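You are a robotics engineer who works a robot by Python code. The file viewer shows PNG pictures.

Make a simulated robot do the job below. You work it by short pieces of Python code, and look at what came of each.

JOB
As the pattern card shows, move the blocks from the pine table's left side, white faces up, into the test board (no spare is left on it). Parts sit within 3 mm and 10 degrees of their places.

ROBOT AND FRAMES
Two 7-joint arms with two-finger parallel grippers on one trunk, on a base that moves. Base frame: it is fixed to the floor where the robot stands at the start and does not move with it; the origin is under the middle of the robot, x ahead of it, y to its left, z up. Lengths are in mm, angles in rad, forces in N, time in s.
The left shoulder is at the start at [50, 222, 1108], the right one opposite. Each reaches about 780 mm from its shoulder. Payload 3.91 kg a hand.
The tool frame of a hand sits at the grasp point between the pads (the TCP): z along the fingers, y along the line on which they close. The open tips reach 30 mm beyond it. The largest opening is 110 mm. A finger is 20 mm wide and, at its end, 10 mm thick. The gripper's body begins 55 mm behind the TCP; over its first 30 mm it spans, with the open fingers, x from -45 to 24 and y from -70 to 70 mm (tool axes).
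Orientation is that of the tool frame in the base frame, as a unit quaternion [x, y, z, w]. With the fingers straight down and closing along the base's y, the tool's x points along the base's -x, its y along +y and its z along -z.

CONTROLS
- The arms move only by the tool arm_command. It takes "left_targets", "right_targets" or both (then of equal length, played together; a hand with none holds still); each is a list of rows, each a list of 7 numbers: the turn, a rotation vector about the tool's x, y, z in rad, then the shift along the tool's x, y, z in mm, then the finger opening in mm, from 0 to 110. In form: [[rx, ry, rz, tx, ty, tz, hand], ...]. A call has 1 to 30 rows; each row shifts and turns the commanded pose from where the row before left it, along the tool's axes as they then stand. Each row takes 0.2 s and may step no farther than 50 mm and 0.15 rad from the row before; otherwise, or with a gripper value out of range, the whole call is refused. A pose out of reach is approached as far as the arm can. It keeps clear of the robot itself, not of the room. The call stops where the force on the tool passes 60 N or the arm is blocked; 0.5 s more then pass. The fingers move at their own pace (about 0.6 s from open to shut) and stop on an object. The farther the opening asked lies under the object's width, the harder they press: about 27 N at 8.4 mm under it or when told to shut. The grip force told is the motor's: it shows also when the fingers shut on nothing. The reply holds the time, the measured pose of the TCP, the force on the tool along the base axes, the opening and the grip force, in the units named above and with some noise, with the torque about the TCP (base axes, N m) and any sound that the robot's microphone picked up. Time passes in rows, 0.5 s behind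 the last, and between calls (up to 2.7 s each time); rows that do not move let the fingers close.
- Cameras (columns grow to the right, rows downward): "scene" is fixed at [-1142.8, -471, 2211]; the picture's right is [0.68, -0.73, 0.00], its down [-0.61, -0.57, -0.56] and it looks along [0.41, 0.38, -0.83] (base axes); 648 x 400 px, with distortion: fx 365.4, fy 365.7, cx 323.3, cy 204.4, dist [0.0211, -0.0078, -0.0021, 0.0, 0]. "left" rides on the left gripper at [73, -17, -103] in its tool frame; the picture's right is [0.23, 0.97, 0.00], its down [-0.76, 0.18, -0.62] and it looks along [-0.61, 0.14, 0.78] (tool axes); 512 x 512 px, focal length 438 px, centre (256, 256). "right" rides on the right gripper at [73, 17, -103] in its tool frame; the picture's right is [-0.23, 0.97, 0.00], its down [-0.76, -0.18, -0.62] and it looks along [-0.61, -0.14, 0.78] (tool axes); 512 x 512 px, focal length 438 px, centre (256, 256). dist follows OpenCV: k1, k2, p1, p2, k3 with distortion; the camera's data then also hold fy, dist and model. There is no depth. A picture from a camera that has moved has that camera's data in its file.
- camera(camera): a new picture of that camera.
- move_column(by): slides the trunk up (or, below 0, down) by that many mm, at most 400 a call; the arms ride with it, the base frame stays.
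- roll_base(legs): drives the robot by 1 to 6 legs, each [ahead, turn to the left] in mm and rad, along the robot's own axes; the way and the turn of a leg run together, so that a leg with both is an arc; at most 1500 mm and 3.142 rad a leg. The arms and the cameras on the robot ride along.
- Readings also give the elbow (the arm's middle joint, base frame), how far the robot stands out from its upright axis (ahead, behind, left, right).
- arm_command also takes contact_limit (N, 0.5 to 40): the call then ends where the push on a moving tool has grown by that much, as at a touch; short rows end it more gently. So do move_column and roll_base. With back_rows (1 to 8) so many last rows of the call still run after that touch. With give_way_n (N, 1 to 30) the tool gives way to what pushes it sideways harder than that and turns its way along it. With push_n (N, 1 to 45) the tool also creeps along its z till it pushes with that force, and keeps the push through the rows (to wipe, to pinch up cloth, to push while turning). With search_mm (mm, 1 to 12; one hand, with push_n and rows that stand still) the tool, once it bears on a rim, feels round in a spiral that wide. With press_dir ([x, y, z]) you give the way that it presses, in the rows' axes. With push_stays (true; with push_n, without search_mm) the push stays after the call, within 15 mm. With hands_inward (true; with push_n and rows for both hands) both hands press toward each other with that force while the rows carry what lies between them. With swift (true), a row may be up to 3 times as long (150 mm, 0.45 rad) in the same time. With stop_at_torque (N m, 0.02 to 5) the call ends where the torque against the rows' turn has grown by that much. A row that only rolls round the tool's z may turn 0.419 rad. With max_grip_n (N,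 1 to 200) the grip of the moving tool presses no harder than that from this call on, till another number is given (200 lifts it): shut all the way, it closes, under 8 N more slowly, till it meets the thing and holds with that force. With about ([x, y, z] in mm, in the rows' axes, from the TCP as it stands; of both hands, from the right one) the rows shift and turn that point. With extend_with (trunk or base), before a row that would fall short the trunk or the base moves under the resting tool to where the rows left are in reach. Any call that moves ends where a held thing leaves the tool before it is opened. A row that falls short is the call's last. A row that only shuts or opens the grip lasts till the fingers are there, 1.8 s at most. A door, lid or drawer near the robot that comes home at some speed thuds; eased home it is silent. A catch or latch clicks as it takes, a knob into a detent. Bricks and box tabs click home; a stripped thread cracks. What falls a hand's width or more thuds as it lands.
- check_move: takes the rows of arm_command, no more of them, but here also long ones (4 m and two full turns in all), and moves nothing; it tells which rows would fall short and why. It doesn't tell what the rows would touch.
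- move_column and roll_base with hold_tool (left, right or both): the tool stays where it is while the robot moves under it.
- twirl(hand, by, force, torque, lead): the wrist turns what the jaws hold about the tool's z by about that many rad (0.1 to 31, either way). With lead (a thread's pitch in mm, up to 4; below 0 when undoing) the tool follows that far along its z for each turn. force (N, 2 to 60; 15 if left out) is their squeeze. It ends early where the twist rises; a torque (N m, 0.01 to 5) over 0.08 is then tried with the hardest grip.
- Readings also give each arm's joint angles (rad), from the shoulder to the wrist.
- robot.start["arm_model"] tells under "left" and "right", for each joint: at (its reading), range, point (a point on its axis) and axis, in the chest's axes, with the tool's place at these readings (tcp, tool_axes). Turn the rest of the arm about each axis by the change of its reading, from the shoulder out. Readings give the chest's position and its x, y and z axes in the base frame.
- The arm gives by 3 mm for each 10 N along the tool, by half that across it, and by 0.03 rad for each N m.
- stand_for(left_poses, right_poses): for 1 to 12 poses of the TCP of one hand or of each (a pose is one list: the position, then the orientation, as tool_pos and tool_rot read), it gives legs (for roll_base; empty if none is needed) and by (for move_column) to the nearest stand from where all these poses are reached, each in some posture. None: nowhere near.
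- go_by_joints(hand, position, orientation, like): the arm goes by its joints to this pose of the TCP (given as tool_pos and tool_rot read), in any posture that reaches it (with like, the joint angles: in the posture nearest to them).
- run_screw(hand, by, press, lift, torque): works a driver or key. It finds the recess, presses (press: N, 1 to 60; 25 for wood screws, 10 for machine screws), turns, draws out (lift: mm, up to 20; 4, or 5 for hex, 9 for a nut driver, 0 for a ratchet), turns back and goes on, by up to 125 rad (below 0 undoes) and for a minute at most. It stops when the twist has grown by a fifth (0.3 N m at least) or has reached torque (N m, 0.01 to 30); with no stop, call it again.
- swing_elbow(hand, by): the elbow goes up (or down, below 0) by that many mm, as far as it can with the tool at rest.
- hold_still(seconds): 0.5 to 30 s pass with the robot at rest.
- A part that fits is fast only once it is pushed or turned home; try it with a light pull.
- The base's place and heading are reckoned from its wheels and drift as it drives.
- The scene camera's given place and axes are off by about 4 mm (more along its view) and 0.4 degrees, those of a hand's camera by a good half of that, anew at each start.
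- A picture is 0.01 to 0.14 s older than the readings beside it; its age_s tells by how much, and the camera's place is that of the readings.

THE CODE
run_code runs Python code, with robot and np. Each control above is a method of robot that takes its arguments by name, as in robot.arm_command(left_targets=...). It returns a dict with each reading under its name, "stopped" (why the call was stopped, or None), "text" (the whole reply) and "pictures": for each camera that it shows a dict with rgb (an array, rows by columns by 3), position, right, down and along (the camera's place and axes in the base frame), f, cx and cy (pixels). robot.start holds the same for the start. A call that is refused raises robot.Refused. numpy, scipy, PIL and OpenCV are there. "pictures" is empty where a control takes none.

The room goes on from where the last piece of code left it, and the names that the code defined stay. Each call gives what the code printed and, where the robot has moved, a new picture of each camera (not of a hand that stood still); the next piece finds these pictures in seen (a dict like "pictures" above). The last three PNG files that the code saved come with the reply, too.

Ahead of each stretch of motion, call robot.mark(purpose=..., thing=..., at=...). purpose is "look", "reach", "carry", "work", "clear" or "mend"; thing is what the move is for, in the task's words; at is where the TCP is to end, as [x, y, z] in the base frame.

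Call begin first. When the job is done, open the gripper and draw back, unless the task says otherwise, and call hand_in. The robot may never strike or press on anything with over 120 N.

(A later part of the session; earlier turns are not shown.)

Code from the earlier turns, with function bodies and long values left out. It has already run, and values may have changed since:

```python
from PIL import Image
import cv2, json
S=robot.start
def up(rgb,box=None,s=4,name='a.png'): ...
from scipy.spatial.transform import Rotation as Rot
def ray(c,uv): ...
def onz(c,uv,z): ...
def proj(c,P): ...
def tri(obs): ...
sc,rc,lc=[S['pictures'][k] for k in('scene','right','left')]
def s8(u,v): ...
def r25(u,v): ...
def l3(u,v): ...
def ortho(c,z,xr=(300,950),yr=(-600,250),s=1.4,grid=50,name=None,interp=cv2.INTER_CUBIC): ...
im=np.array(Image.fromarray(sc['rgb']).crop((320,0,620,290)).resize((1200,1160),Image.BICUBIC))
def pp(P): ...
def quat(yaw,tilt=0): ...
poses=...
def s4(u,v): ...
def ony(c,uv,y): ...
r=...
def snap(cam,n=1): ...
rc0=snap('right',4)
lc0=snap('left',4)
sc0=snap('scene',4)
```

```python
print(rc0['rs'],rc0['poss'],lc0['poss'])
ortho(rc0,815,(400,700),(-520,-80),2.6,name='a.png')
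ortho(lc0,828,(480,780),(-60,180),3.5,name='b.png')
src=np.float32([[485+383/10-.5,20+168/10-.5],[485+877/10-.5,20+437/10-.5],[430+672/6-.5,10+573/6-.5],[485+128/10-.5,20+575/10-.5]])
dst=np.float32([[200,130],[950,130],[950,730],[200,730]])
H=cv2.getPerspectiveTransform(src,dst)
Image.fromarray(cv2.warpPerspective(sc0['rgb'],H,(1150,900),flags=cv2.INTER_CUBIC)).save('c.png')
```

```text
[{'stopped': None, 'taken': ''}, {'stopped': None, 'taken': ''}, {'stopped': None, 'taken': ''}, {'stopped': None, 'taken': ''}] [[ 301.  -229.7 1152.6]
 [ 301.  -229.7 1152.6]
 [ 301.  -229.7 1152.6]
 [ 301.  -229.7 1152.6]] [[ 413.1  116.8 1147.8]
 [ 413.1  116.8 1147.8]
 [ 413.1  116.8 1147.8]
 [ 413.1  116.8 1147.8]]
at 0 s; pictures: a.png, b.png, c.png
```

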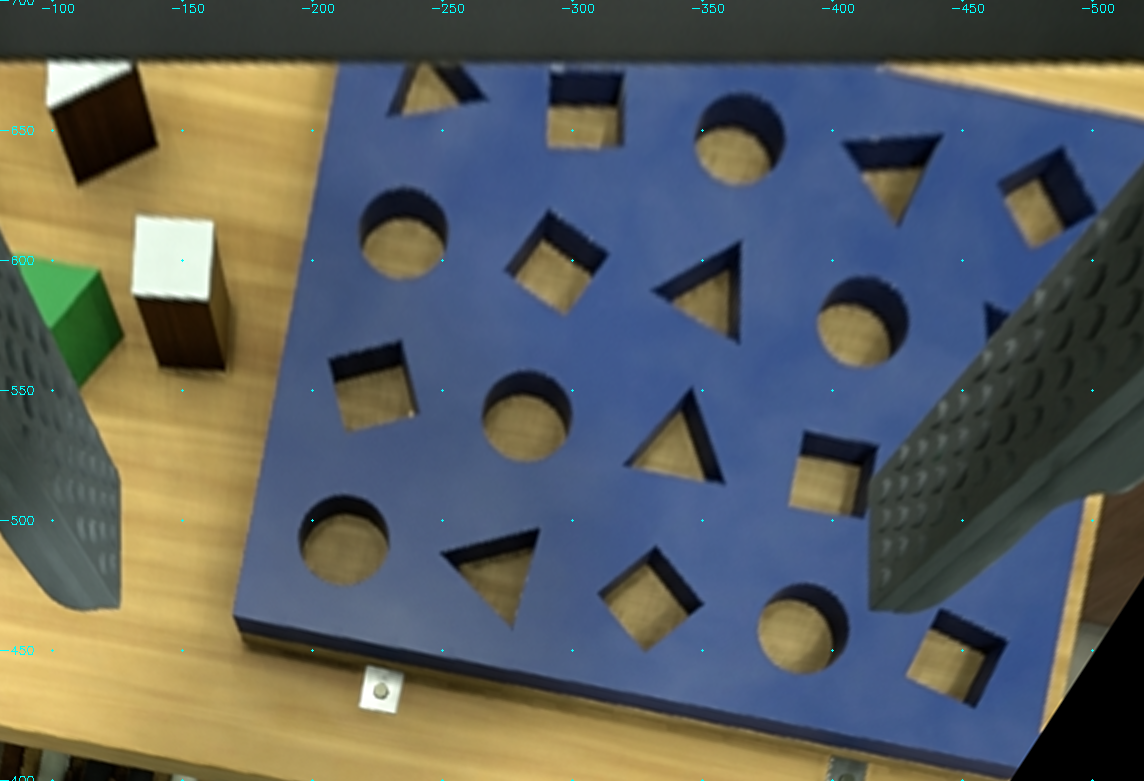

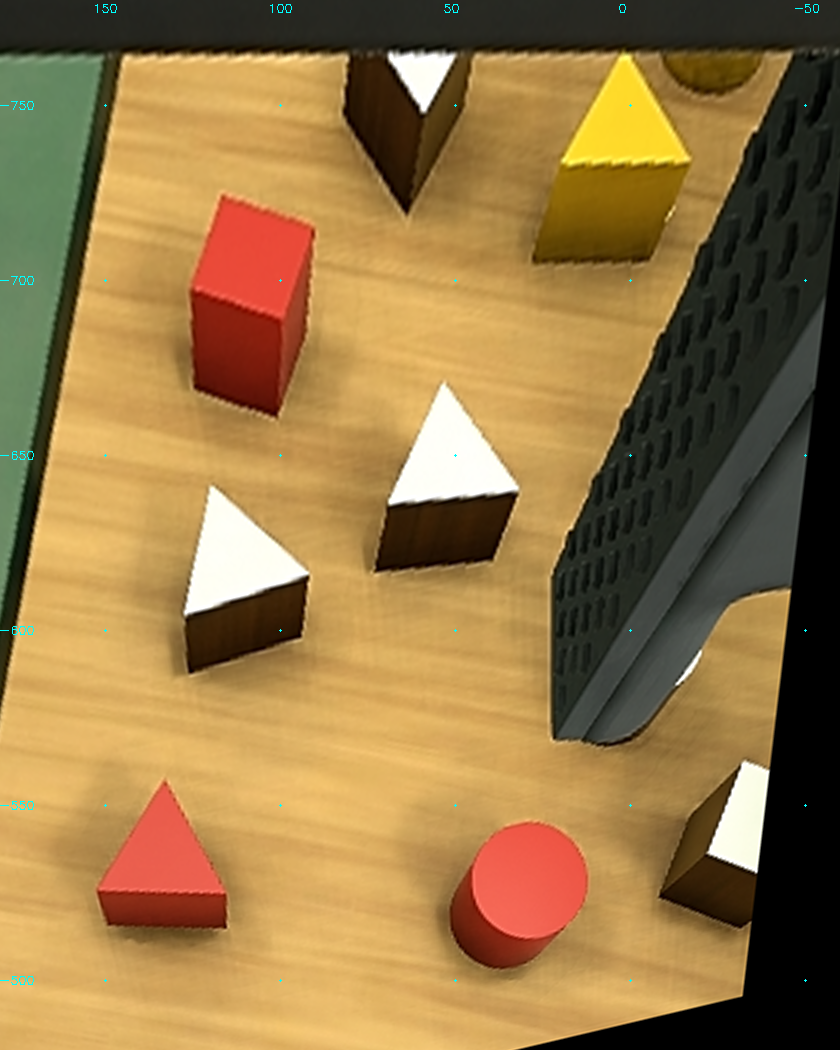

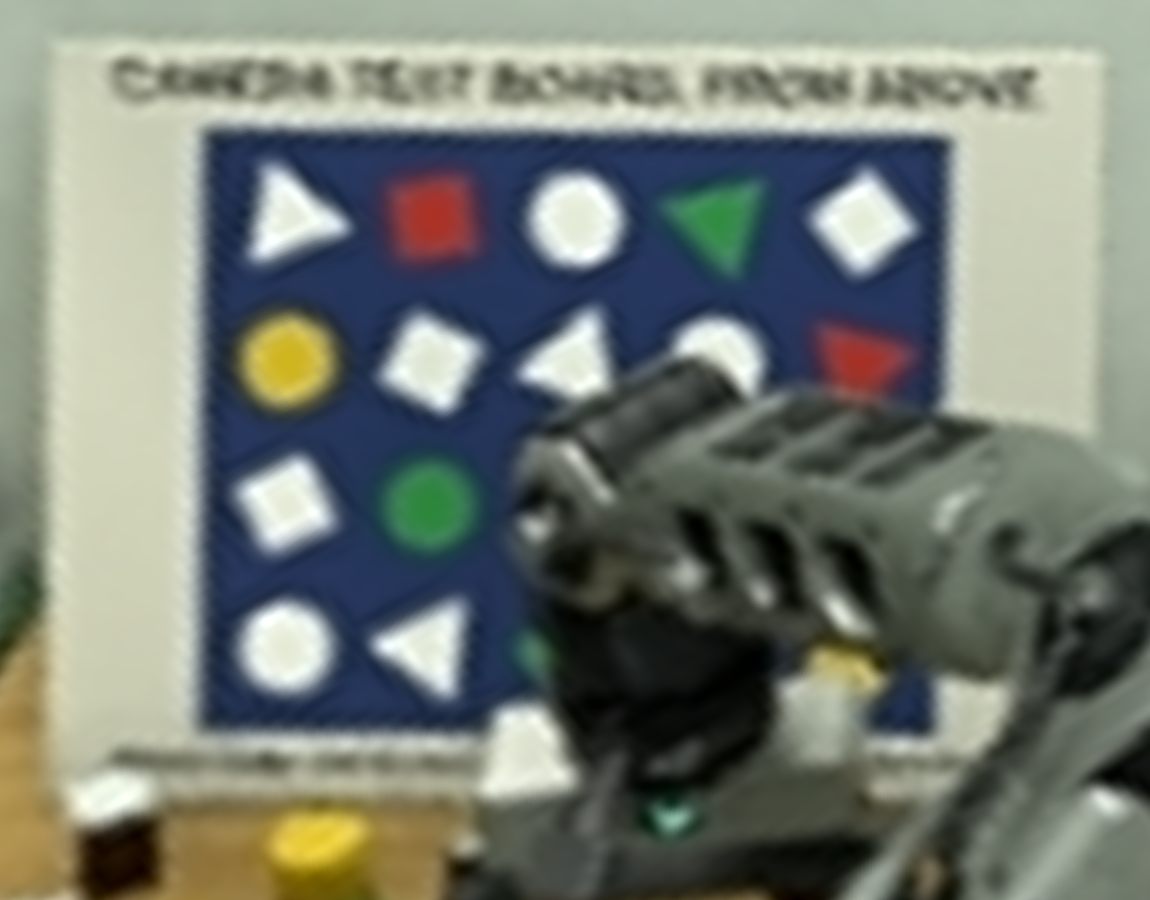

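```python
from scipy.optimize import least_squares
Hi=np.linalg.inv(H)
def cardpx(u,v):
    p=Hi@np.array([u,v,1.]); return p[:2]/p[2]
BL,TL,TR,BR2=cardpx(58,800),cardpx(48,38),cardpx(1102,52),cardpx(920,800)
def cardpts(p):
    x,y,yaw,tilt,w,h=p
    a=np.array([np.sin(yaw),-np.cos(yaw),0]); n=np.array([np.cos(yaw),np.sin(yaw),0]); u=n*np.sin(tilt)+np.array([0,0,np.cos(tilt)])
    o=np.array([x,y,800.]); return o,o+h*u,o+h*u+w*a,o+w*a*(920-58)/(1102-48)
def res(p):
    return np.concatenate([proj(sc,P)-uv for P,uv in zip(cardpts(p),(BL,TL,TR,BR2))])
s=least_squares(res,[870,60,-.2,.3,400,300]); print(s.x,s.fun.round(1)); print(np.round(cardpts(s.x)))
print('table far corner',onz(sc,s4(1135,517),800).round())
AM=S['arm_model']
def fk(hand,q):
    m=AM[hand]; T=np.eye(4); pts=[]
    for i in range(7):
        p=np.array(m['point'][i]); a=np.array(m['axis'][i]); a=a/np.linalg.norm(a)
        pts.append(T[:3,:3]@p+T[:3,3])
        R=Rot.from_rotvec(a*(q[i]-m['at'][i])).as_matrix(); M=np.eye(4); M[:3,:3]=R; M[:3,3]=p-R@p
        T=T@M
    return T[:3,:3]@np.array(m['tcp'])+T[:3,3], T[:3,:3]@np.array(m['tool_axes']).T, np.array(pts)
print(fk('right',S['right_joint angles'])[0], fk('right',np.zeros(7)))
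r=robot.check_move(right_targets=[[0,0,0,-150,0,150,40],[0,0,1.0,0,0,0,40],[0,0,-2.0,0,0,0,40]]); print(r['text']); print(r.keys())
```

```text
[ 8.89002097e+02  7.41399648e+01 -1.93446661e-01  2.44051416e-01
  4.16272674e+02  3.03315451e+02] [ 0.5  0.1 -0.4  0.1  0.5  0.1 -0.6 -0.2]
[[ 889.   74.  800.]
 [ 961.   60. 1094.]
 [ 881. -348. 1094.]
 [ 824. -260.  800.]]
table far corner [ 910. -593.  800.]
[ 374.77652639 -245.96596011  -57.55076457] (array([  50.02769263, -222.1151082 , -775.53175966]), array([[-1.00000004e+00,  2.73153743e-05, -3.85588291e-05],
       [ 2.73172200e-05,  1.00000006e+00, -4.78054024e-05],
       [ 3.86175242e-05, -4.78064578e-05, -1.00000002e+00]]), array([[  50.        , -157.8       ,    0.        ],
       [  50.        , -222.2       ,    0.        ],
       [  49.97834076, -222.19118494,  -89.29064594],
       [  70.00724428, -222.16205218, -297.61395759],
       [  50.03875461, -222.18441019, -389.72887994],
       [  50.0278104 , -222.1873548 , -585.53173966],
       [  50.03287417, -222.18165446, -640.53173913]]))
right hand would fall short: row 3 (row 3: joint 1, 2, 7 at its end (1 is at the shoulder); short by 1.0 mm and 0.559 rad; another posture of the arm reaches the last pose; with extend_with the robot looks for a place from which the rows are in reach)
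dict_keys(['stopped', 'text', 'right hand would fall short', 'pictures'])
at 0 s; pictures: scene
```

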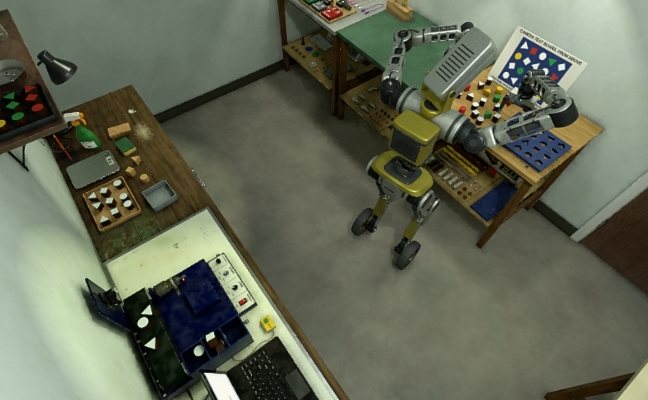

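```python
R0=Rot.from_quat([0,1,0,0])
def Ry(yaw): return Rot.from_euler('z',yaw)*R0
def rows_abs(p0,R,poses):
    rows=[];p=np.array(p0,float)
    for (P,Rn,w) in poses:
        rv=(R.inv()*Rn).as_rotvec(); t=R.inv().apply(np.array(P)-p)
        rows.append([*map(float,rv),*map(float,t),float(w)]); p=np.array(P,float);R=Rn
    return rows
TA=np.radians(-11.3); en=np.array([np.cos(TA),np.sin(TA)]); el=np.array([-np.sin(TA),np.cos(TA)])
def stand(nsh,lsh,h):
    sh=nsh*en+lsh*el; c,s_=np.cos(h),np.sin(h)
    return sh-np.array([50*c+222*s_,50*s_-222*c])
def emu(b,h,dz,seq):
    c,s_=np.cos(h),np.sin(h); out=[]
    for x,y,z,yaw in seq:
        d=np.array([x,y])-b; out.append(([c*d[0]+s_*d[1],-s_*d[0]+c*d[1],z-dz],Ry(np.radians(yaw)-h),40))
    r=robot.check_move(right_targets=rows_abs(S['right_tool_pos'],R0,out))
    return r['text']
seqs=[[(700,0,950,-11),(835,44,900,-11),(835,44,845,-11),(835,44,900,-11),(490,-212,905,-11),(490,-212,845,-11),(510,-85,905,-11),(510,-85,845,-11),(510,-85,905,-11),(445,-450,905,-11),(445,-450,845,-11),(533,133,905,-11),(533,133,845,-11),(620,-485,905,-11),(620,-485,845,-11)],
[(700,0,950,-11),(765,60,905,25),(765,60,845,-45),(490,-212,905,-50),(490,-212,845,30),(540,-40,905,30),(540,-40,845,-50),(445,-450,905,-50),(445,-450,845,30),(533,133,905,20),(533,133,845,-45),(620,-485,905,-50),(620,-485,845,30)]]
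for nsh,lsh,hd,dz in[(310,-10,20,0),(310,-10,20,80),(310,-10,35,0),(310,-10,35,80),(310,-10,50,80),(330,0,35,100)]:
    h=np.radians(hd); b=stand(nsh,lsh,h); print('==',nsh,lsh,hd,dz,b.round(),(b@en).round())
    for q in seqs: print('   ',emu(b,h,dz,q)[:600])
```

```text
== 310 -10 20 0 [179. 121.] 152.0
    right hand would fall short: row 2, 3, 4, 7, 8, 9, 10, 11, 12, 13, 14, 15 (row 2: joint 1, 2 at its end (1 is at the shoulder); short by 39.0 mm and 0.0 rad; another posture of the arm reaches the last pose; with extend_with the robot looks for a place from which the rows are in reach)
    right hand would fall short: row 3, 9, 10, 11, 13 (row 3: joint 1, 2 at its end (1 is at the shoulder); short by 44.0 mm and 0.89 rad; another posture of the arm reaches the last pose; with extend_with the robot looks for a place from which the rows are in reach)
== 310 -10 20 80 [179. 121.] 152.0
    right hand would fall short: row 2, 3, 4, 5, 10, 11, 12, 14, 15 (row 2: joint 1, 2 at its end (1 is at the shoulder); short by 77.0 mm and 0.0 rad; another posture of the arm reaches the last pose; with extend_with the robot looks for a place from which the rows are in reach)
    right hand would fall short: row 2, 3, 4, 10, 11, 12, 13 (row 2: joint 1, 2 at its end (1 is at the shoulder); short by 33.0 mm and 0.209 rad; another posture of the arm reaches the last pose; with extend_with the robot looks for a place from which the rows are in reach)
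== 310 -10 35 0 [134.  83.] 115.0
    right hand would fall short: row 3, 4, 7, 8, 9, 10, 11, 12, 13, 14, 15 (row 3: joint 1, 2 at its end (1 is at the shoulder); short by 46.0 mm and 0.0 rad; another posture of the arm reaches the last pose; with extend_with the robot looks for a place from which the rows are in reach)
    right hand would fall short: row 9, 10, 11, 13 (row 9: joint 2, 7 at its end (1 is at the shoulder); short by 47.0 mm and 1.134 rad; another posture of the arm reaches the last pose; with extend_with the robot looks for a place from which the rows are in reach)
== 310 -10 35 80 [134.  83.] 115.0
    right hand would fall short: row 2, 3, 4, 7, 8, 9, 10, 11, 12, 14, 15 (row 2: joint 1, 2 at its end (1 is at the shoulder); short by 37.0 mm and 0.0 rad; another posture of the arm reaches the last pose; with extend_with the robot looks for a place from which the rows are in reach)
    right hand would fall short: row 3, 13 (row 3: joint 1, 2 at its end (1 is at the shoulder); short by 41.0 mm and 0.82 rad; another posture of the arm reaches the last pose; with extend_with the robot looks for a place from which the rows are in reach)
== 310 -10 50 80 [100.  34.] 91.0
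    right hand would fall short: row 2, 3, 4, 10, 11, 12, 14, 15 (row 2: joint 1 at its end (1 is at the shoulder); short by 19.0 mm and 0.0 rad; another posture of the arm reaches the last pose; with extend_with the robot looks for a place from which the rows are in reach)
    right hand would fall short: row 3, 6, 7, 9, 10, 13 (row 3: joint 1 at its end (1 is at the shoulder); short by 14.0 mm and 0.279 rad; another posture of the arm reaches the last pose; with extend_with the robot looks for a place from which the rows are in reach)
== 330 0 35 100 [155.  89.] 135.0
    right hand would fall short: row 2, 3, 4, 7, 9, 10, 11, 12, 14, 15 (row 2: joint 1, 2 at its end (1 is at the shoulder); short by 32.0 mm and 0.0 rad; another posture of the arm reaches the last pose; with extend_with the robot looks for a place from which the rows are in reach)
    right hand would fall short: row 3, 13 (row 3: joint 1, 2 at its end (1 is at the shoulder); short by 41.0 mm and 0.82 rad; another posture of the arm reaches the last pose; with extend_with the robot looks for a place from which the rows are in reach)
at 0 s; pictures: scene
```

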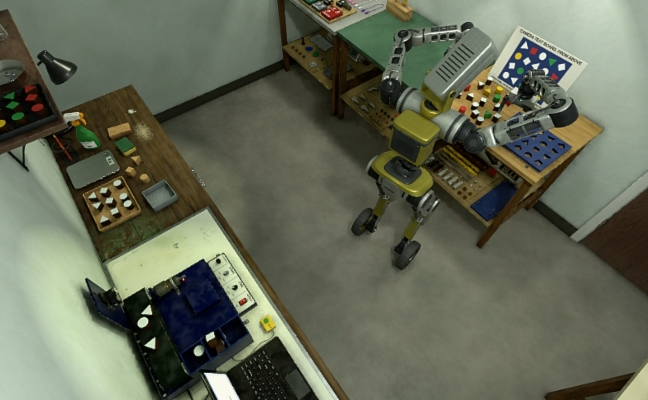

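```python
def standL(nsh,lsh,h):
    sh=nsh*en+lsh*el; c,s_=np.cos(h),np.sin(h)
    return sh-np.array([50*c-222*s_,50*s_+222*c])
def emuL(b,h,dz,seq):
    c,s_=np.cos(h),np.sin(h); out=[]
    for x,y,z,yaw in seq:
        d=np.array([x,y])-b; out.append(([c*d[0]+s_*d[1],-s_*d[0]+c*d[1],z-dz],Ry(np.radians(yaw)-h),40))
    r=robot.check_move(left_targets=rows_abs(S['left_tool_pos'],R0,out))
    return r['text'].replace('; with extend_with the robot looks for a place from which the rows are in reach','').replace('left hand would fall short:','')
for nsh,lsh,hd,dz in[(310,-10,-30,0),(310,-10,-30,80),(310,30,-30,0),(310,30,-30,80),(310,-10,-45,0),(310,-10,-45,80),(310,30,-45,40),(290,30,-35,0),(310,0,-60,40)]:
    h=np.radians(hd); b=standL(nsh,lsh,h); print('==',nsh,lsh,hd,dz,b.round(),(b@en).round())
    for q in seqs: print('   ',emuL(b,h,dz,q)[:400])
```

```text
== 310 -10 -30 0 [ 148. -238.] 191.0
     row 2, 3, 4, 7, 8, 9, 10, 12, 13 (row 2: joint 7 at its end (1 is at the shoulder); short by 16.0 mm and 0.0 rad; another posture of the arm reaches the last pose)
     row 3, 4, 10, 11, 12 (row 3: joint 7 at its end (1 is at the shoulder); short by 24.0 mm and 0.489 rad; another posture of the arm reaches the last pose)
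== 310 -10 -30 80 [ 148. -238.] 191.0
     row 2, 3, 4 (row 2: joint 7 at its end (1 is at the shoulder); short by 21.0 mm and 0.0 rad; another posture of the arm reaches the last pose)
     row 3, 4, 11, 12, 13 (row 3: joint 7 at its end (1 is at the shoulder); short by 26.0 mm and 0.524 rad; another posture of the arm reaches the last pose)
== 310 30 -30 0 [ 156. -199.] 191.0
     row 7, 8, 9, 10, 12, 13, 14 (row 7: joint 4 at its end (1 is at the shoulder); short by 48.0 mm and 0.0 rad; another posture of the arm reaches the last pose)
     row 3, 4, 10, 11, 12 (row 3: joint 7 at its end (1 is at the shoulder); short by 18.0 mm and 0.384 rad; another posture of the arm reaches the last pose)
== 310 30 -30 80 [ 156. -199.] 191.0
     row 3 (row 3: joint 7 at its end (1 is at the shoulder); short by 6.0 mm and 0.0 rad; another posture of the arm reaches the last pose)
     row 3, 4 (row 3: joint 7 at its end (1 is at the shoulder); short by 19.0 mm and 0.384 rad; another posture of the arm reaches the last pose)
== 310 -10 -45 0 [ 110. -192.] 145.0
     row 2, 3, 4, 7, 8, 9, 10, 12, 13 (row 2: joint 7 at its end (1 is at the shoulder); short by 17.0 mm and 0.0 rad; another posture of the arm reaches the last pose)
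     row 3, 4, 10, 11, 12 (row 3: joint 7 at its end (1 is at the shoulder); short by 24.0 mm and 0.489 rad; another posture of the arm reaches the last pose)
== 310 -10 -45 80 [ 110. -192.] 145.0
     row 2, 3, 4 (row 2: joint 7 at its end (1 is at the shoulder); short by 24.0 mm and 0.0 rad; another posture of the arm reaches the last pose)
     row 3, 4, 11 (row 3: joint 7 at its end (1 is at the shoulder); short by 26.0 mm and 0.524 rad; another posture of the arm reaches the last pose)
== 310 30 -45 40 [ 118. -153.] 145.0
     row 7, 9, 12 (row 7: joint 4 at its end (1 is at the shoulder); short by 24.0 mm and 0.0 rad; another posture of the arm reaches the last pose)
     row 3, 4, 10, 11 (row 3: joint 7 at its end (1 is at the shoulder); short by 19.0 mm and 0.384 rad; another posture of the arm reaches the last pose)
== 290 30 -35 0 [ 122. -181.] 155.0
     row 3 (row 3: joint 7 at its end (1 is at the shoulder); short by 46.0 mm and 0.0 rad; another posture of the arm reaches the last pose)
     row 3, 4, 11, 12 (row 3: joint 7 at its end (1 is at the shoulder); short by 20.0 mm and 0.419 rad; another posture of the arm reaches the last pose)
== 310 0 -60 40 [  87. -128.] 110.0
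     row 2, 3, 4, 7, 9, 10, 12, 14, 15 (row 2: joint 7 at its end (1 is at the shoulder); short by 10.0 mm and 0.0 rad; another posture of the arm reaches the last pose)
     row 3, 4, 10, 12, 13 (row 3: joint 7 at its end (1 is at the shoulder); short by 23.0 mm and 0.471 rad; another posture of the arm reaches the last pose)
at 0 s; pictures: scene
```

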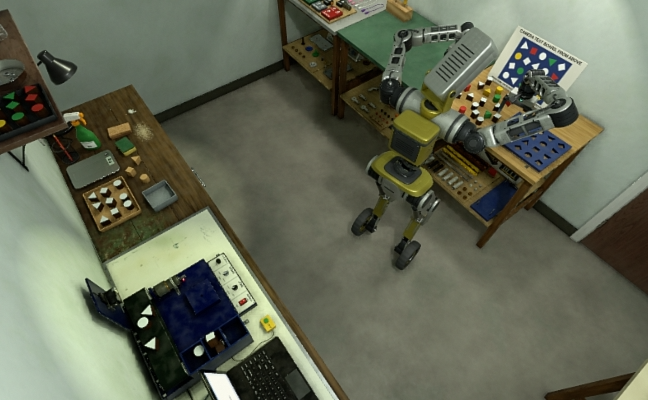

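```python
seqs2=[[(600,-150,1000,20),(835,44,900,15),(835,44,845,15),(835,44,900,15),(490,-212,900,10),(490,-212,845,10),(490,-212,900,10),(510,-85,900,10),(510,-85,845,10),(510,-85,900,10),(445,-450,900,-10),(445,-450,845,-10),(580,-100,900,30),(533,133,900,50),(533,133,845,50),(580,-100,900,30),(620,-485,900,0),(620,-485,845,0)],
[(600,-150,1000,20),(765,60,900,20),(765,60,845,80),(490,-212,900,-50),(490,-212,845,70),(540,-40,900,70),(540,-40,845,-20),(445,-450,900,-50),(445,-450,845,70),(580,-100,900,30),(533,133,900,90),(533,133,845,30),(580,-100,900,30),(620,-485,900,-50),(620,-485,845,70)]]
for nsh,lsh,hd,dz in[(303,15,-54,85),(303,15,-45,85),(303,15,-35,85),(295,15,-54,70),(303,25,-52,100)]:
    h=np.radians(hd); b=standL(nsh,lsh,h); print('==',nsh,lsh,hd,dz,b.round(),(b@en).round(),np.degrees(np.arctan2(b[1],b[0])).round(1),np.linalg.norm(b).round())
    for q in seqs2: print('   ',emuL(b,h,dz,q)[:400])
for z in(0,450,800): print(z,onz(sc,(547,396),z).round(),onz(sc,(630,376),z).round(),onz(sc,(648,362),z).round())
print('door',onz(sc,(575,238),0).round(),onz(sc,(647,300),0).round())
```

```text
== 303 15 -54 85 [  91. -135.] 116.0 -55.9 163.0
    every row is in reach
    every row is in reach
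== 303 15 -45 85 [ 108. -166.] 138.0 -57.1 198.0
    every row is in reach
    every row is in reach
== 303 15 -35 85 [ 132. -198.] 168.0 -56.3 238.0
    every row is in reach
    every row is in reach
== 295 15 -54 70 [  83. -133.] 108.0 -58.0 157.0
    every row is in reach
    every row is in reach
== 303 25 -52 100 [  96. -132.] 120.0 -53.9 164.0
    every row is in reach
    every row is in reach
0 [ -152. -1185.     0.] [  251. -1474.     0.] [  395. -1522.     0.]
450 [ -354. -1040.   450.] [  -32. -1270.   450.] [   82. -1308.   450.]
800 [-510. -927.  800.] [ -253. -1111.   800.] [ -162. -1142.   800.]
door [ 899. -910.    0.] [  769. -1403.     0.]
at 0 s; pictures: scene
```

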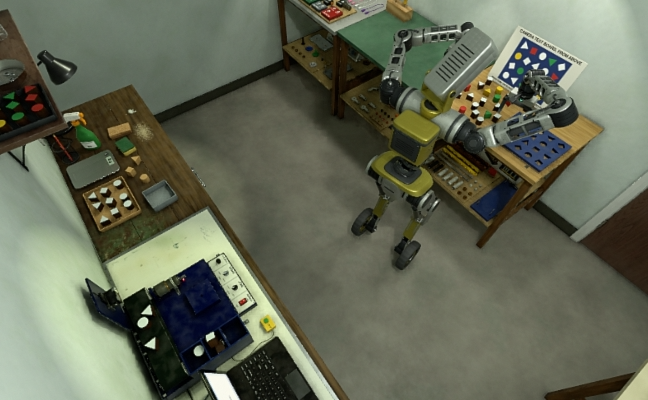

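```python
robot.mark(purpose='reach',thing='blocks on the pine table (stand from which all blocks and the test board are in reach)',at=[475,-458,1130])
r=robot.move_column(by=85); print(r['stopped'])
r=robot.roll_base(legs=[[0,-0.965],[161,0]]); print(r['text'])
```

```text
None
t: 5.8
left_tool_pos: [466.9, -464.1, 1130.2]
left_tool_rot: [0.473, 0.881, 0.001, 0.0]
left_wrist_force: [0.4, -0.1, 0.1]
left_ft_torque: [0.03, 0.0, 0.01]
left_width: 109.8
left_finger_force: 0.0
left_joint angles: [1.815, 0.522, -1.511, 1.468, -1.375, 1.77, -2.169]
left_elbow: [552.8, -195.7, 1259.9]
right_tool_pos: [91.3, -582.0, 1134.8]
right_tool_rot: [0.472, 0.882, 0.0, 0.0]
right_wrist_force: [-0.1, -0.3, -0.8]
right_ft_torque: [0.01, 0.03, 0.01]
right_width: 110.1
right_finger_force: 0.0
right_joint angles: [-0.4, 2.391, 0.552, 1.993, -0.878, 1.288, -2.428]
right_elbow: [-174.8, -490.7, 1392.7]
trunk travel left (down, up): [-435.0, 47.0]
robot x, y, heading: [86.4, -133.4, -0.984]
stands out: [533.0, 293.0, 417.0, 492.0]
chest position: [88.9, -133.2, 1193.5]
chest axes: [[0.5528, -0.8333, -0.0005], [0.8333, 0.5528, 0.0], [0.0003, -0.0004, 1.0]]
at 6 s; pictures: scene, right, left
```

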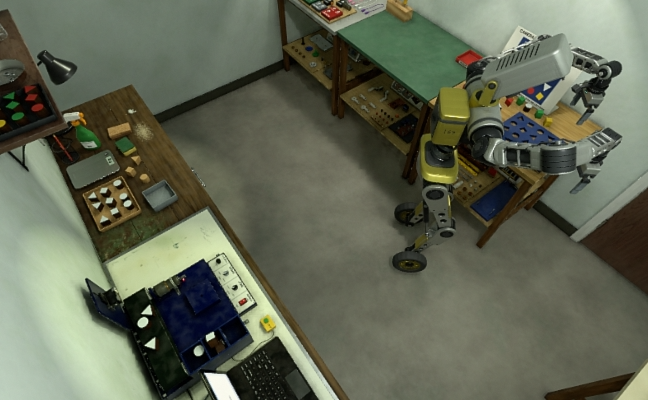

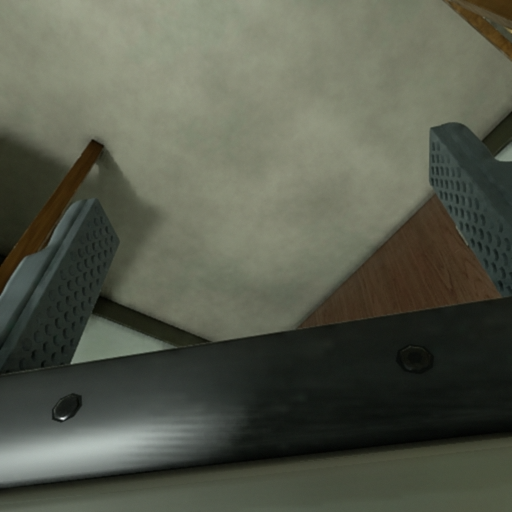

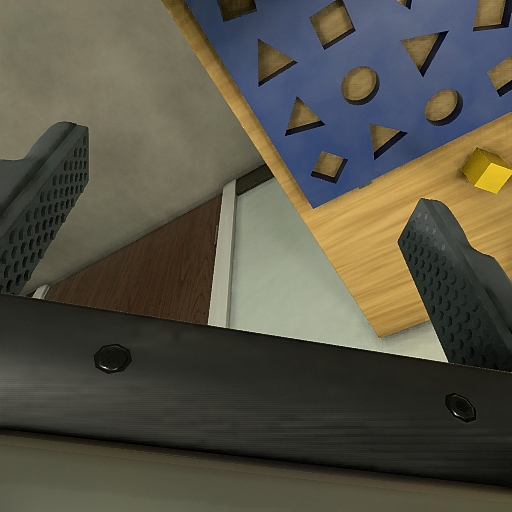

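```python
ST=r
VIEWS=[]
l1=snap('left',3); s1=snap('scene',3)
up(s1['rgb'],(470,15,620,185),7,'a.png')
ortho(l1,815,(380,950),(-620,-150),1.8,name='b.png')
ortho(s1,828,name='c.png');
print({k:l1[k] for k in('position','right','down','along')})
```

```text
{'position': array([ 411.4, -413. , 1232.8]), 'right': array([ 6.840e-01,  7.294e-01, -4.000e-04]), 'down': array([ 0.5714, -0.5356,  0.6218]), 'along': array([ 0.4533, -0.4255, -0.7832])}
at 6 s; pictures: a.png, b.png, c.png
```

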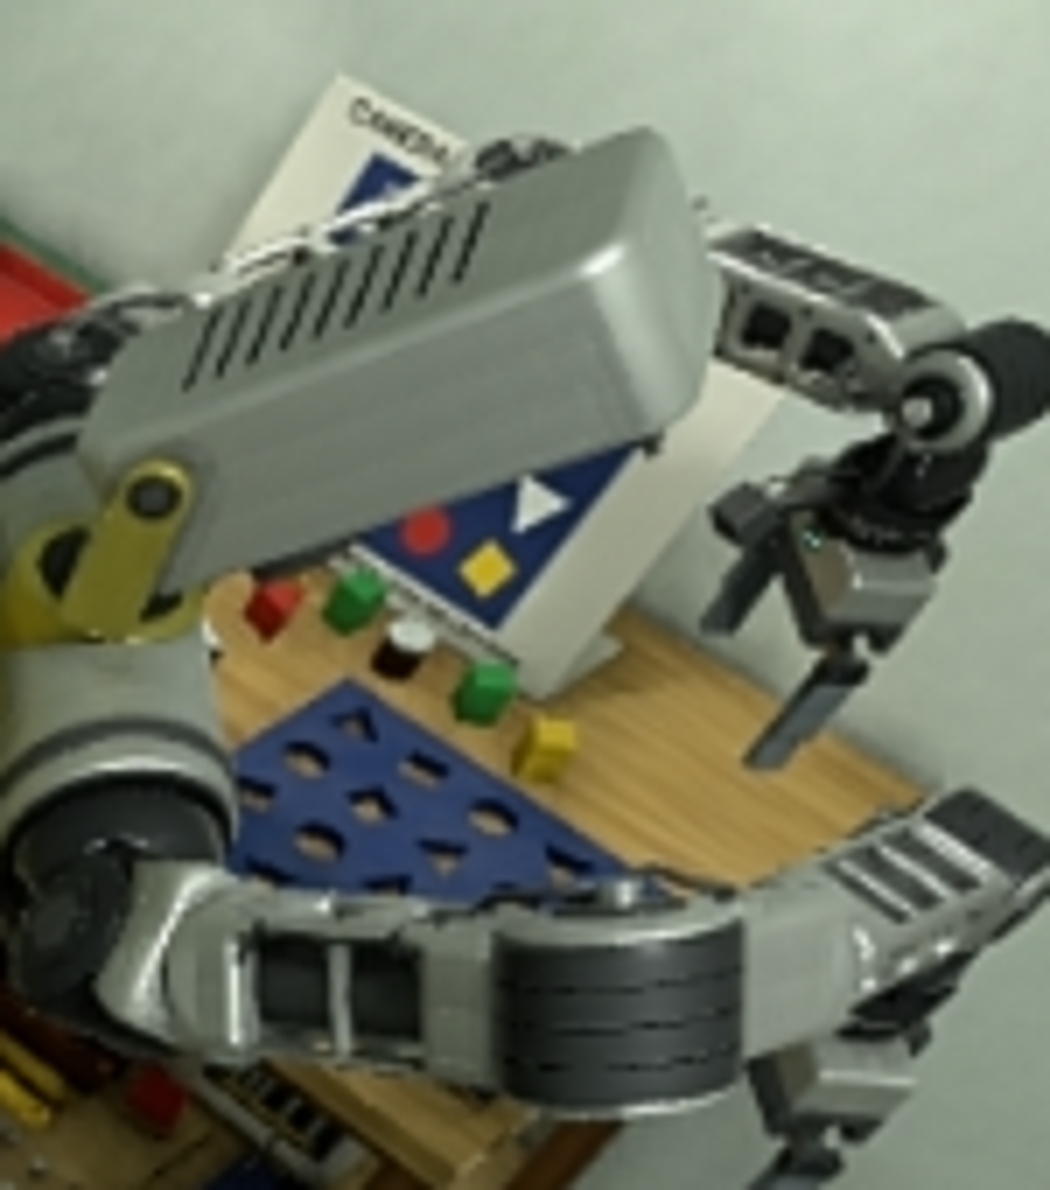

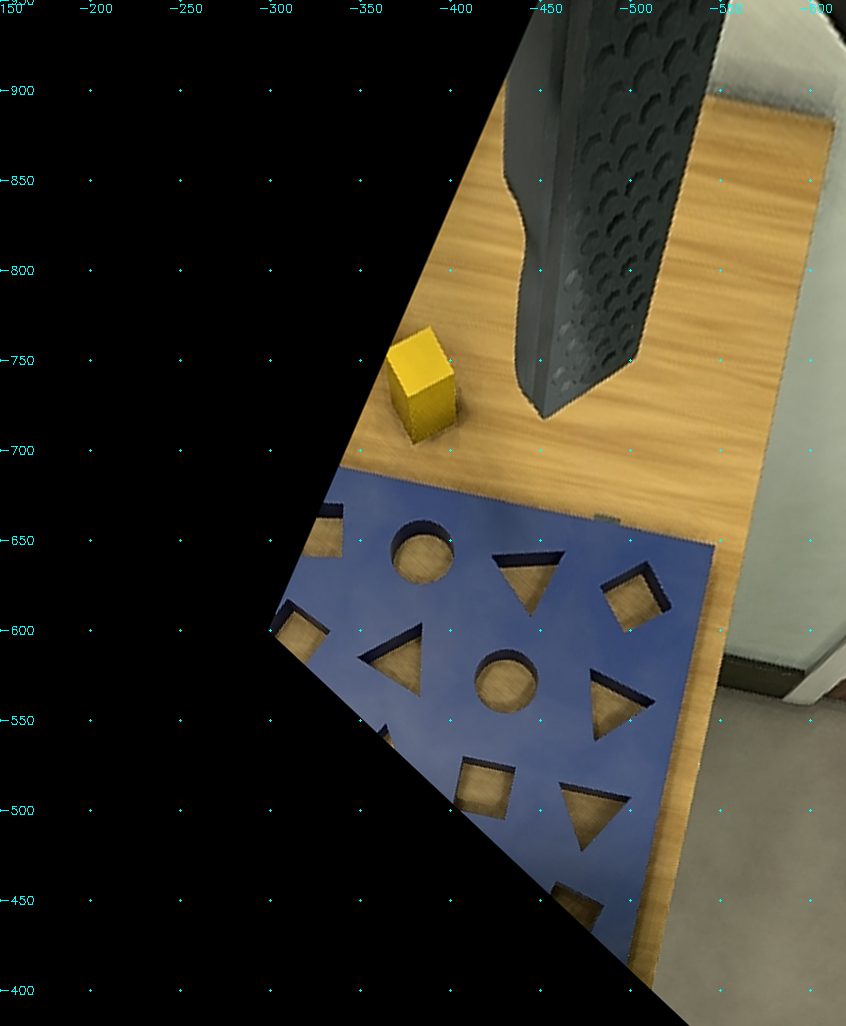

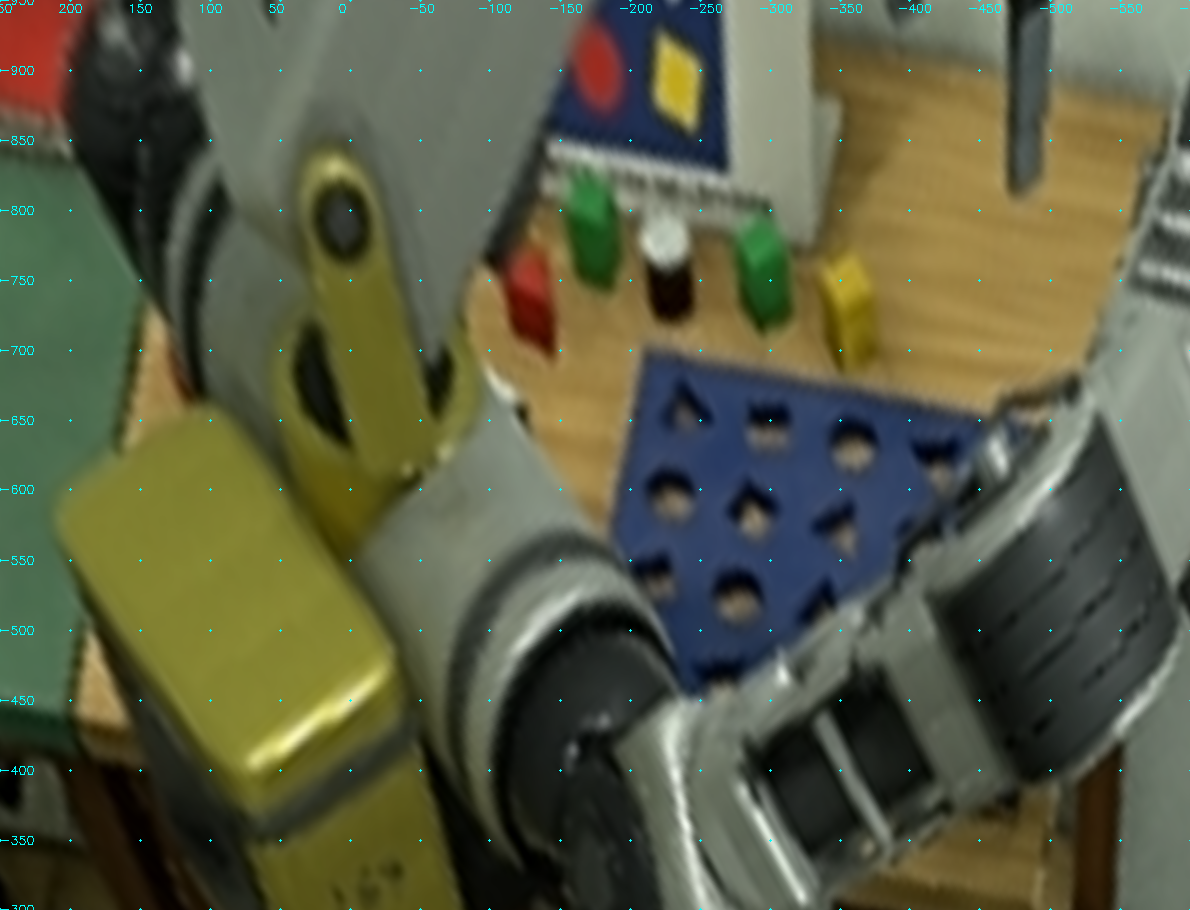

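```python
import time
def dense(wps,rad=25):
    # wps: list of (p, yaw, w); rounded corners
    V=[np.r_[np.array(p,float),y,w] for p,y,w in wps]
    out=[V[0]]
    for i in range(1,len(V)-1):
        a,b,c=V[i-1],V[i],V[i+1]
        rr=rad[i-1] if np.ndim(rad) else rad
        la=max(np.linalg.norm((b-a)[:3]),1e-6); lb=max(np.linalg.norm((c-b)[:3]),1e-6)
        A=b+(a-b)*min(rr/la,.5 if i>1 else .9); C=b+(c-b)*min(rr/lb,.5 if i<len(V)-2 else .9)
        for t in np.linspace(0,1,20)[1:]: out.append(out[-1]*0+ (out_start:=None) if False else None) if False else None
        st=out[-1]
        out+= [st+(A-st)*t for t in np.linspace(0,1,20)[1:]]
        out+= [(1-t)**2*A+2*t*(1-t)*b+t*t*C for t in np.linspace(0,1,20)[1:]]
    st=out[-1]; out+=[st+(V[-1]-st)*t for t in np.linspace(0,1,20)[1:]]
    return np.array(out)
def timed(D,vmax=44,wmax=.135,acc=.3):
    d=np.maximum(np.linalg.norm(np.diff(D[:,:3],axis=0),axis=1)/vmax,np.abs(np.diff(D[:,3]))/wmax)+1e-9
    s=np.r_[0,np.cumsum(d)]; L=s[-1]
    n=1
    while True:
        k=np.arange(n); v=np.minimum(1,np.minimum((k+.7)*acc,(n-k-.3)*acc))
        if v.sum()>=L: break
        n+=1
    ss=np.cumsum(v)/v.sum()*L
    return np.stack([np.interp(ss,s,D[:,j]) for j in range(D.shape[1])],1)
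CMD={'p':np.array(ST['left_tool_pos'],float),'yaw':-0.985,'w':110.}
LOG=[]
def yawof(q):
    m=(Rot.from_quat(q)*R0.inv()).as_matrix(); return np.arctan2(m[1,0],m[0,0])
def mkrows(T):
    return rows_abs(CMD['p'],Ry(CMD['yaw']),[(t[:3],Ry(t[3]),np.clip(t[4],0,110)) for t in T])
def plan(wps,rad=25,**k):
    return timed(dense([(CMD['p'],CMD['yaw'],CMD['w'])]+list(wps),rad),**k)
def check(T):
    t=robot.check_move(left_targets=mkrows(T))['text']; return t
def run(T,quiet=False,**kw):
    global ST
    r=robot.arm_command(left_targets=mkrows(T),**kw); ST=r
    CMD.update(p=np.array(T[-1][:3]),yaw=float(T[-1][3]),w=float(T[-1][4]))
    LOG.append(({k:v for k,v in r.items() if k!='pictures'},dict(CMD)))
    if not quiet: 
        zt=Rot.from_quat(r['left_tool_rot']).apply([0,0,1])
        print('t',r['t'],'rows',len(T),'stopped',r['stopped'],'pos',r['left_tool_pos'],'err',(np.array(r['left_tool_pos'])-CMD['p']).round(1),'dyaw %.4f'%(yawof(r['left_tool_rot'])-CMD['yaw']),'tilt',zt[:2].round(4),'w',r['left_width'],r['left_finger_force'],'F',r['left_wrist_force'],'q',r['left_joint angles'],'elb',r['left_elbow'],'chest',r['chest position'])
    return r
T=plan([([560,-330,1115],-0.62,110),([660,-175,1085],-0.35,110)],rad=100)
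print(len(T),check(T))
robot.mark(purpose='look',thing='pattern card and blocks, on the way to the first block',at=[660,-175,1085])
r=run(T); print(r['text']); print(r['pictures'].keys())
```

```text
11 every row is in reach
t 8.3 rows 11 stopped None pos [662.3, -175.3, 1084.9] err [ 2.3 -0.3 -0.1] dyaw 0.0003 tilt [-0.0003 -0.002 ] w 109.8 0.0 F [0.5, 0.8, 0.0] q [1.726, 1.536, -1.459, 1.829, -1.492, 1.827, -2.204] elb [566.5, 89.2, 1201.1] chest [88.9, -133.2, 1193.6]
t: 8.3
left_tool_pos: [662.3, -175.3, 1084.9]
left_tool_rot: [0.174, 0.985, -0.001, 0.0]
left_wrist_force: [0.5, 0.8, 0.0]
left_ft_torque: [0.02, 0.01, -0.02]
left_width: 109.8
left_finger_force: 0.0
left_joint angles: [1.726, 1.536, -1.459, 1.829, -1.492, 1.827, -2.204]
left_elbow: [566.5, 89.2, 1201.1]
right_tool_pos: [91.3, -582.0, 1135.2]
right_tool_rot: [0.472, 0.882, 0.0, 0.0]
right_wrist_force: [-0.1, -0.8, -0.5]
right_ft_torque: [-0.01, 0.0, -0.04]
right_width: 110.1
right_finger_force: 0.1
right_joint angles: [-0.4, 2.391, 0.552, 1.993, -0.878, 1.288, -2.428]
right_elbow: [-173.9, -490.3, 1392.0]
left joints allow a turn about the tool's z of: [0.698, -5.061]
trunk travel left (down, up): [-435.0, 47.0]
robot x, y, heading: [86.7, -133.9, -0.984]
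stands out: [423.0, 293.0, 574.0, 492.0]
chest position: [88.9, -133.2, 1193.6]
chest axes: [[0.5528, -0.8333, 0.0001], [0.8333, 0.5528, -0.0001], [0.0, 0.0002, 1.0]]
dict_keys([])
at 8 s; pictures: scene, left
```

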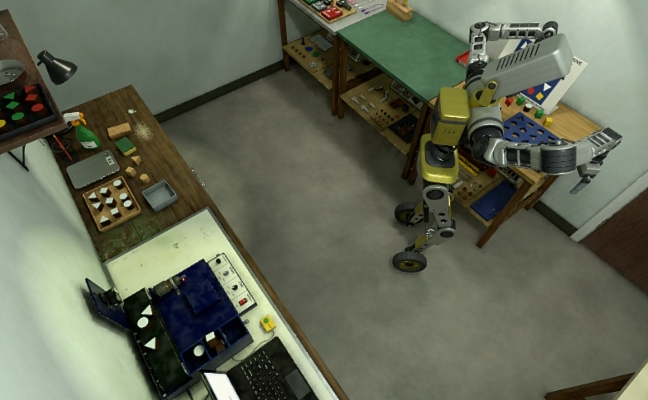

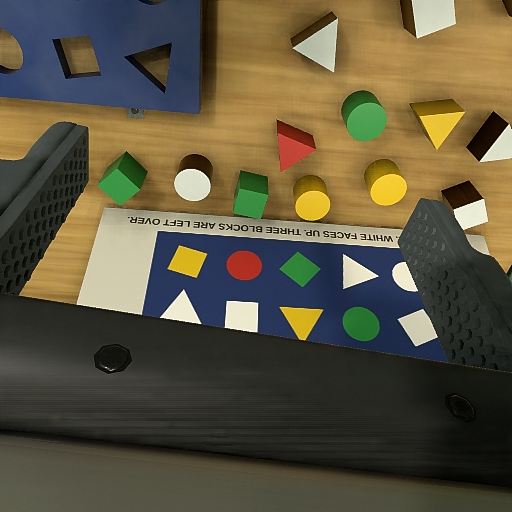

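```python
l2=snap('left',3)
im=Image.fromarray(l2['rgb']).rotate(180).crop((0,140,512,512)).resize((1280,930),Image.BICUBIC); im.save('a.png')
ortho(l2,835,(600,920),(-420,130),2.2,name='b.png')
print({k:l2[k] for k in('position','right','down','along')}, {k:seen['left'][k] for k in('position','right','down','along')})
```

```text
{'position': array([ 586.7, -164.6, 1187.7]), 'right': array([ 0.1219,  0.9925, -0.0017]), 'down': array([ 0.7763, -0.0944,  0.6232]), 'along': array([ 0.6184, -0.0773, -0.782 ])} {'position': array([ 586.7, -164.6, 1187.7]), 'right': array([ 0.1219,  0.9925, -0.0017]), 'down': array([ 0.7763, -0.0944,  0.6232]), 'along': array([ 0.6184, -0.0773, -0.782 ])}
at 8 s; pictures: a.png, b.png
```

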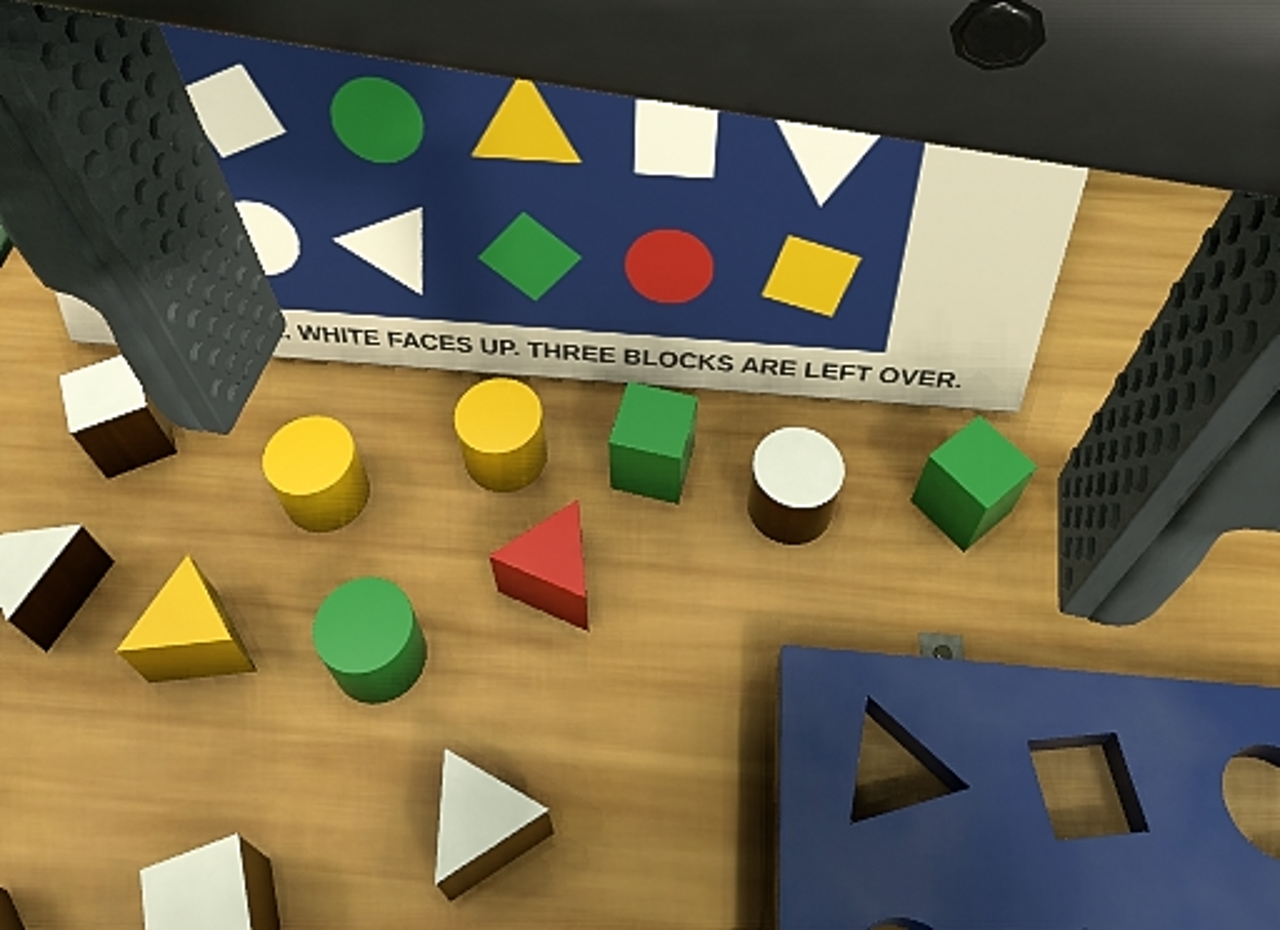

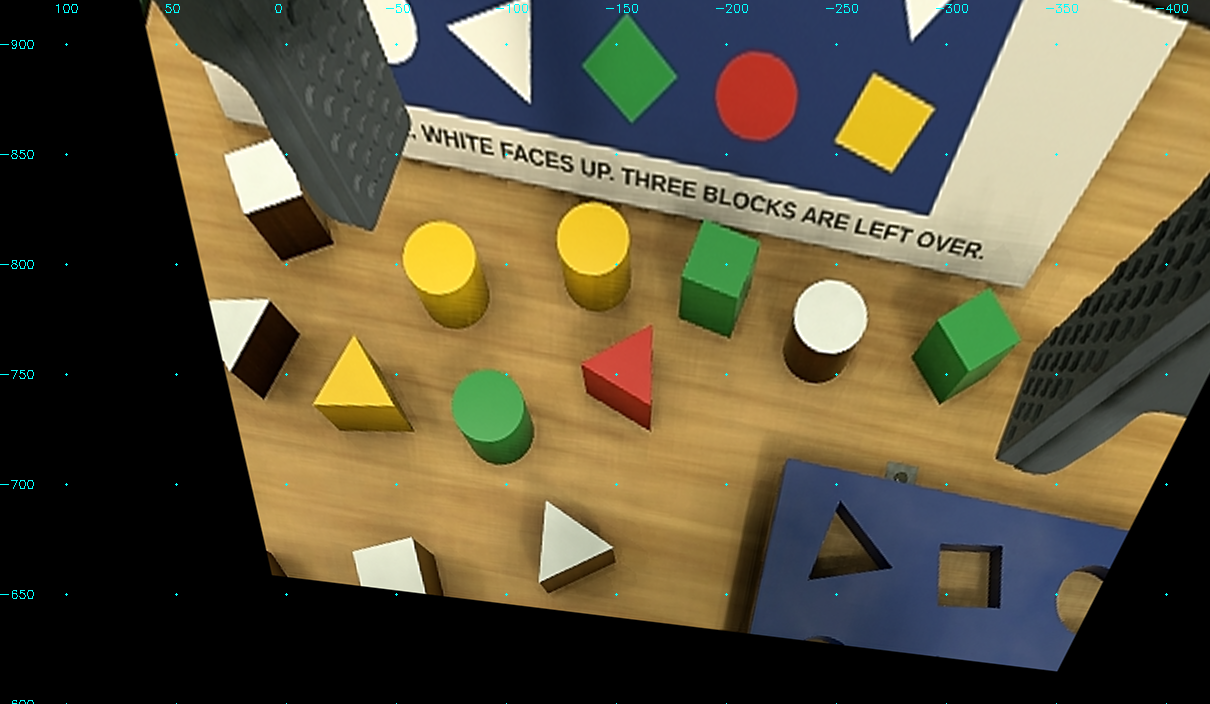

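```python
from scipy.ndimage import map_coordinates, gaussian_filter
SH=[list('TSCTS'),list('CSTCT'),list('SCTST'),list('CTSCS')]
COL=[list('wrwgw'),list('ywwwr'),list('wgyww'),list('wwgry')]
NS={'T':3,'S':4}
def outline(sh,a,th,n=9,m=.14):
    # a = apothem; th = direction of one face normal. returns pts2d, outward normals
    if sh=='C':
        t=np.arange(4*n)*2*np.pi/(4*n); N=np.stack([np.cos(t),np.sin(t)],1); return a*N,N
    k=NS[sh]; h=a*np.tan(np.pi/k); P=[];N=[]
    for i in range(k):
        t=th+i*2*np.pi/k; nn=np.array([np.cos(t),np.sin(t)]); tt=np.array([-nn[1],nn[0]])
        for u in np.linspace(-1+2*m,1-2*m,n): P.append(a*nn+u*h*tt);N.append(nn)
    return np.array(P),np.array(N)
def verts(sh,a,th):
    k=NS.get(sh,32); t=th+(np.arange(k)+.5)*2*np.pi/k; return a/np.cos(np.pi/k)*np.stack([np.cos(t),np.sin(t)],1)
def z3(P,z): return np.c_[P,np.full(len(P),z)]
def prep(c):
    if 'flt' not in c: c['flt']=[gaussian_filter(c['rgb'][...,k].astype(float),.6) for k in range(3)]
    return c['flt']
def profiles(c,uv,nrm,R):
    F=prep(c); s=np.arange(-R-.5,R+.51,.25); tg=np.stack([-nrm[:,1],nrm[:,0]],1)
    pr=0
    for o in(-1,0,1):
        X=uv[:,None,:]+s[None,:,None]*nrm[:,None,:]+o*tg[:,None,:]
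        pr=pr+np.stack([map_coordinates(f,[X[...,1],X[...,0]],order=1,mode='nearest') for f in F],-1)/3
    g=np.linalg.norm(pr[:,4:]-pr[:,:-4],axis=-1)
    return s[2:-2],g,pr
def imnormal(c,P,Tn):
    uv=proj(c,P); t=proj(c,P+Tn*.5)-uv; t/=np.linalg.norm(t,axis=1,keepdims=True)+1e-12
    return uv,np.stack([t[:,1],-t[:,0]],1)
def findedges(c,P,Tn,R=3,gmin=7):
    uv,nrm=imnormal(c,P,Tn); s,g,_=profiles(c,uv,nrm,R)
    pk=np.zeros_like(g,bool); pk[:,1:-1]=(g[:,1:-1]>=g[:,:-2])&(g[:,1:-1]>g[:,2:])&(g[:,1:-1]>gmin)
    sc_=np.where(pk,g*np.exp(-.5*(s/(R*.7))**2),0); j=sc_.argmax(1); i=np.arange(len(j)); ok=sc_[i,j]>0
    # centroid round the peak
    W=np.clip(g-.5*g[i,j][:,None],0,None)*(np.abs(s[None]-s[j][:,None])<=1.25); off=(W*s).sum(1)/(W.sum(1)+1e-9)
    return uv+off[:,None]*nrm,nrm,ok,g[i,j]
CT=np.array([73,-17,-103.])
def camtool(c):
    return c
def hullfill(m,c,P,val=1):
    q=(np.asarray(P)-c['position'])@c['along']
    if q.min()<5: return
    cv2.fillConvexPoly(m,cv2.convexHull(np.round(proj(c,P)*16).astype(np.int32)),val,shift=4)
# camera in tool frame, from the start data
Rt0=Rot.from_quat(S['left_tool_rot']); 
print('cam in tool',Rt0.inv().apply(lc['position']-np.array(S['left_tool_pos'])),[Rt0.inv().apply(lc[k]).round(4) for k in('right','down','along')])
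for cc,rr in((l1,None),(l2,LOG[0][0])):
    if rr:
        Rt=Rot.from_quat(rr['left_tool_rot']); print(Rt.inv().apply(cc['position']-np.array(rr['left_tool_pos'])),[Rt.inv().apply(cc[k]).round(4) for k in('right','down','along')])
up(l2['rgb'],(0,100,130,300),5,'a.png'); up(l2['rgb'],(380,180,512,380),5,'b.png'); up(l2['rgb'],(20,0,220,130),6,'c.png')
```

```text
cam in tool [  72.3  -15.9 -103.3] [array([0.2294, 0.9733, 0.001 ]), array([-0.7611,  0.1801, -0.6232]), array([-0.6067,  0.1422,  0.7821])]
[  74.65471493  -16.05118271 -102.79456733] [array([ 2.255e-01,  9.742e-01, -3.000e-04]), array([-0.7619,  0.1761, -0.6233]), array([-0.6072,  0.1408,  0.7819])]
at 8 s; pictures: a.png, b.png, c.png
```

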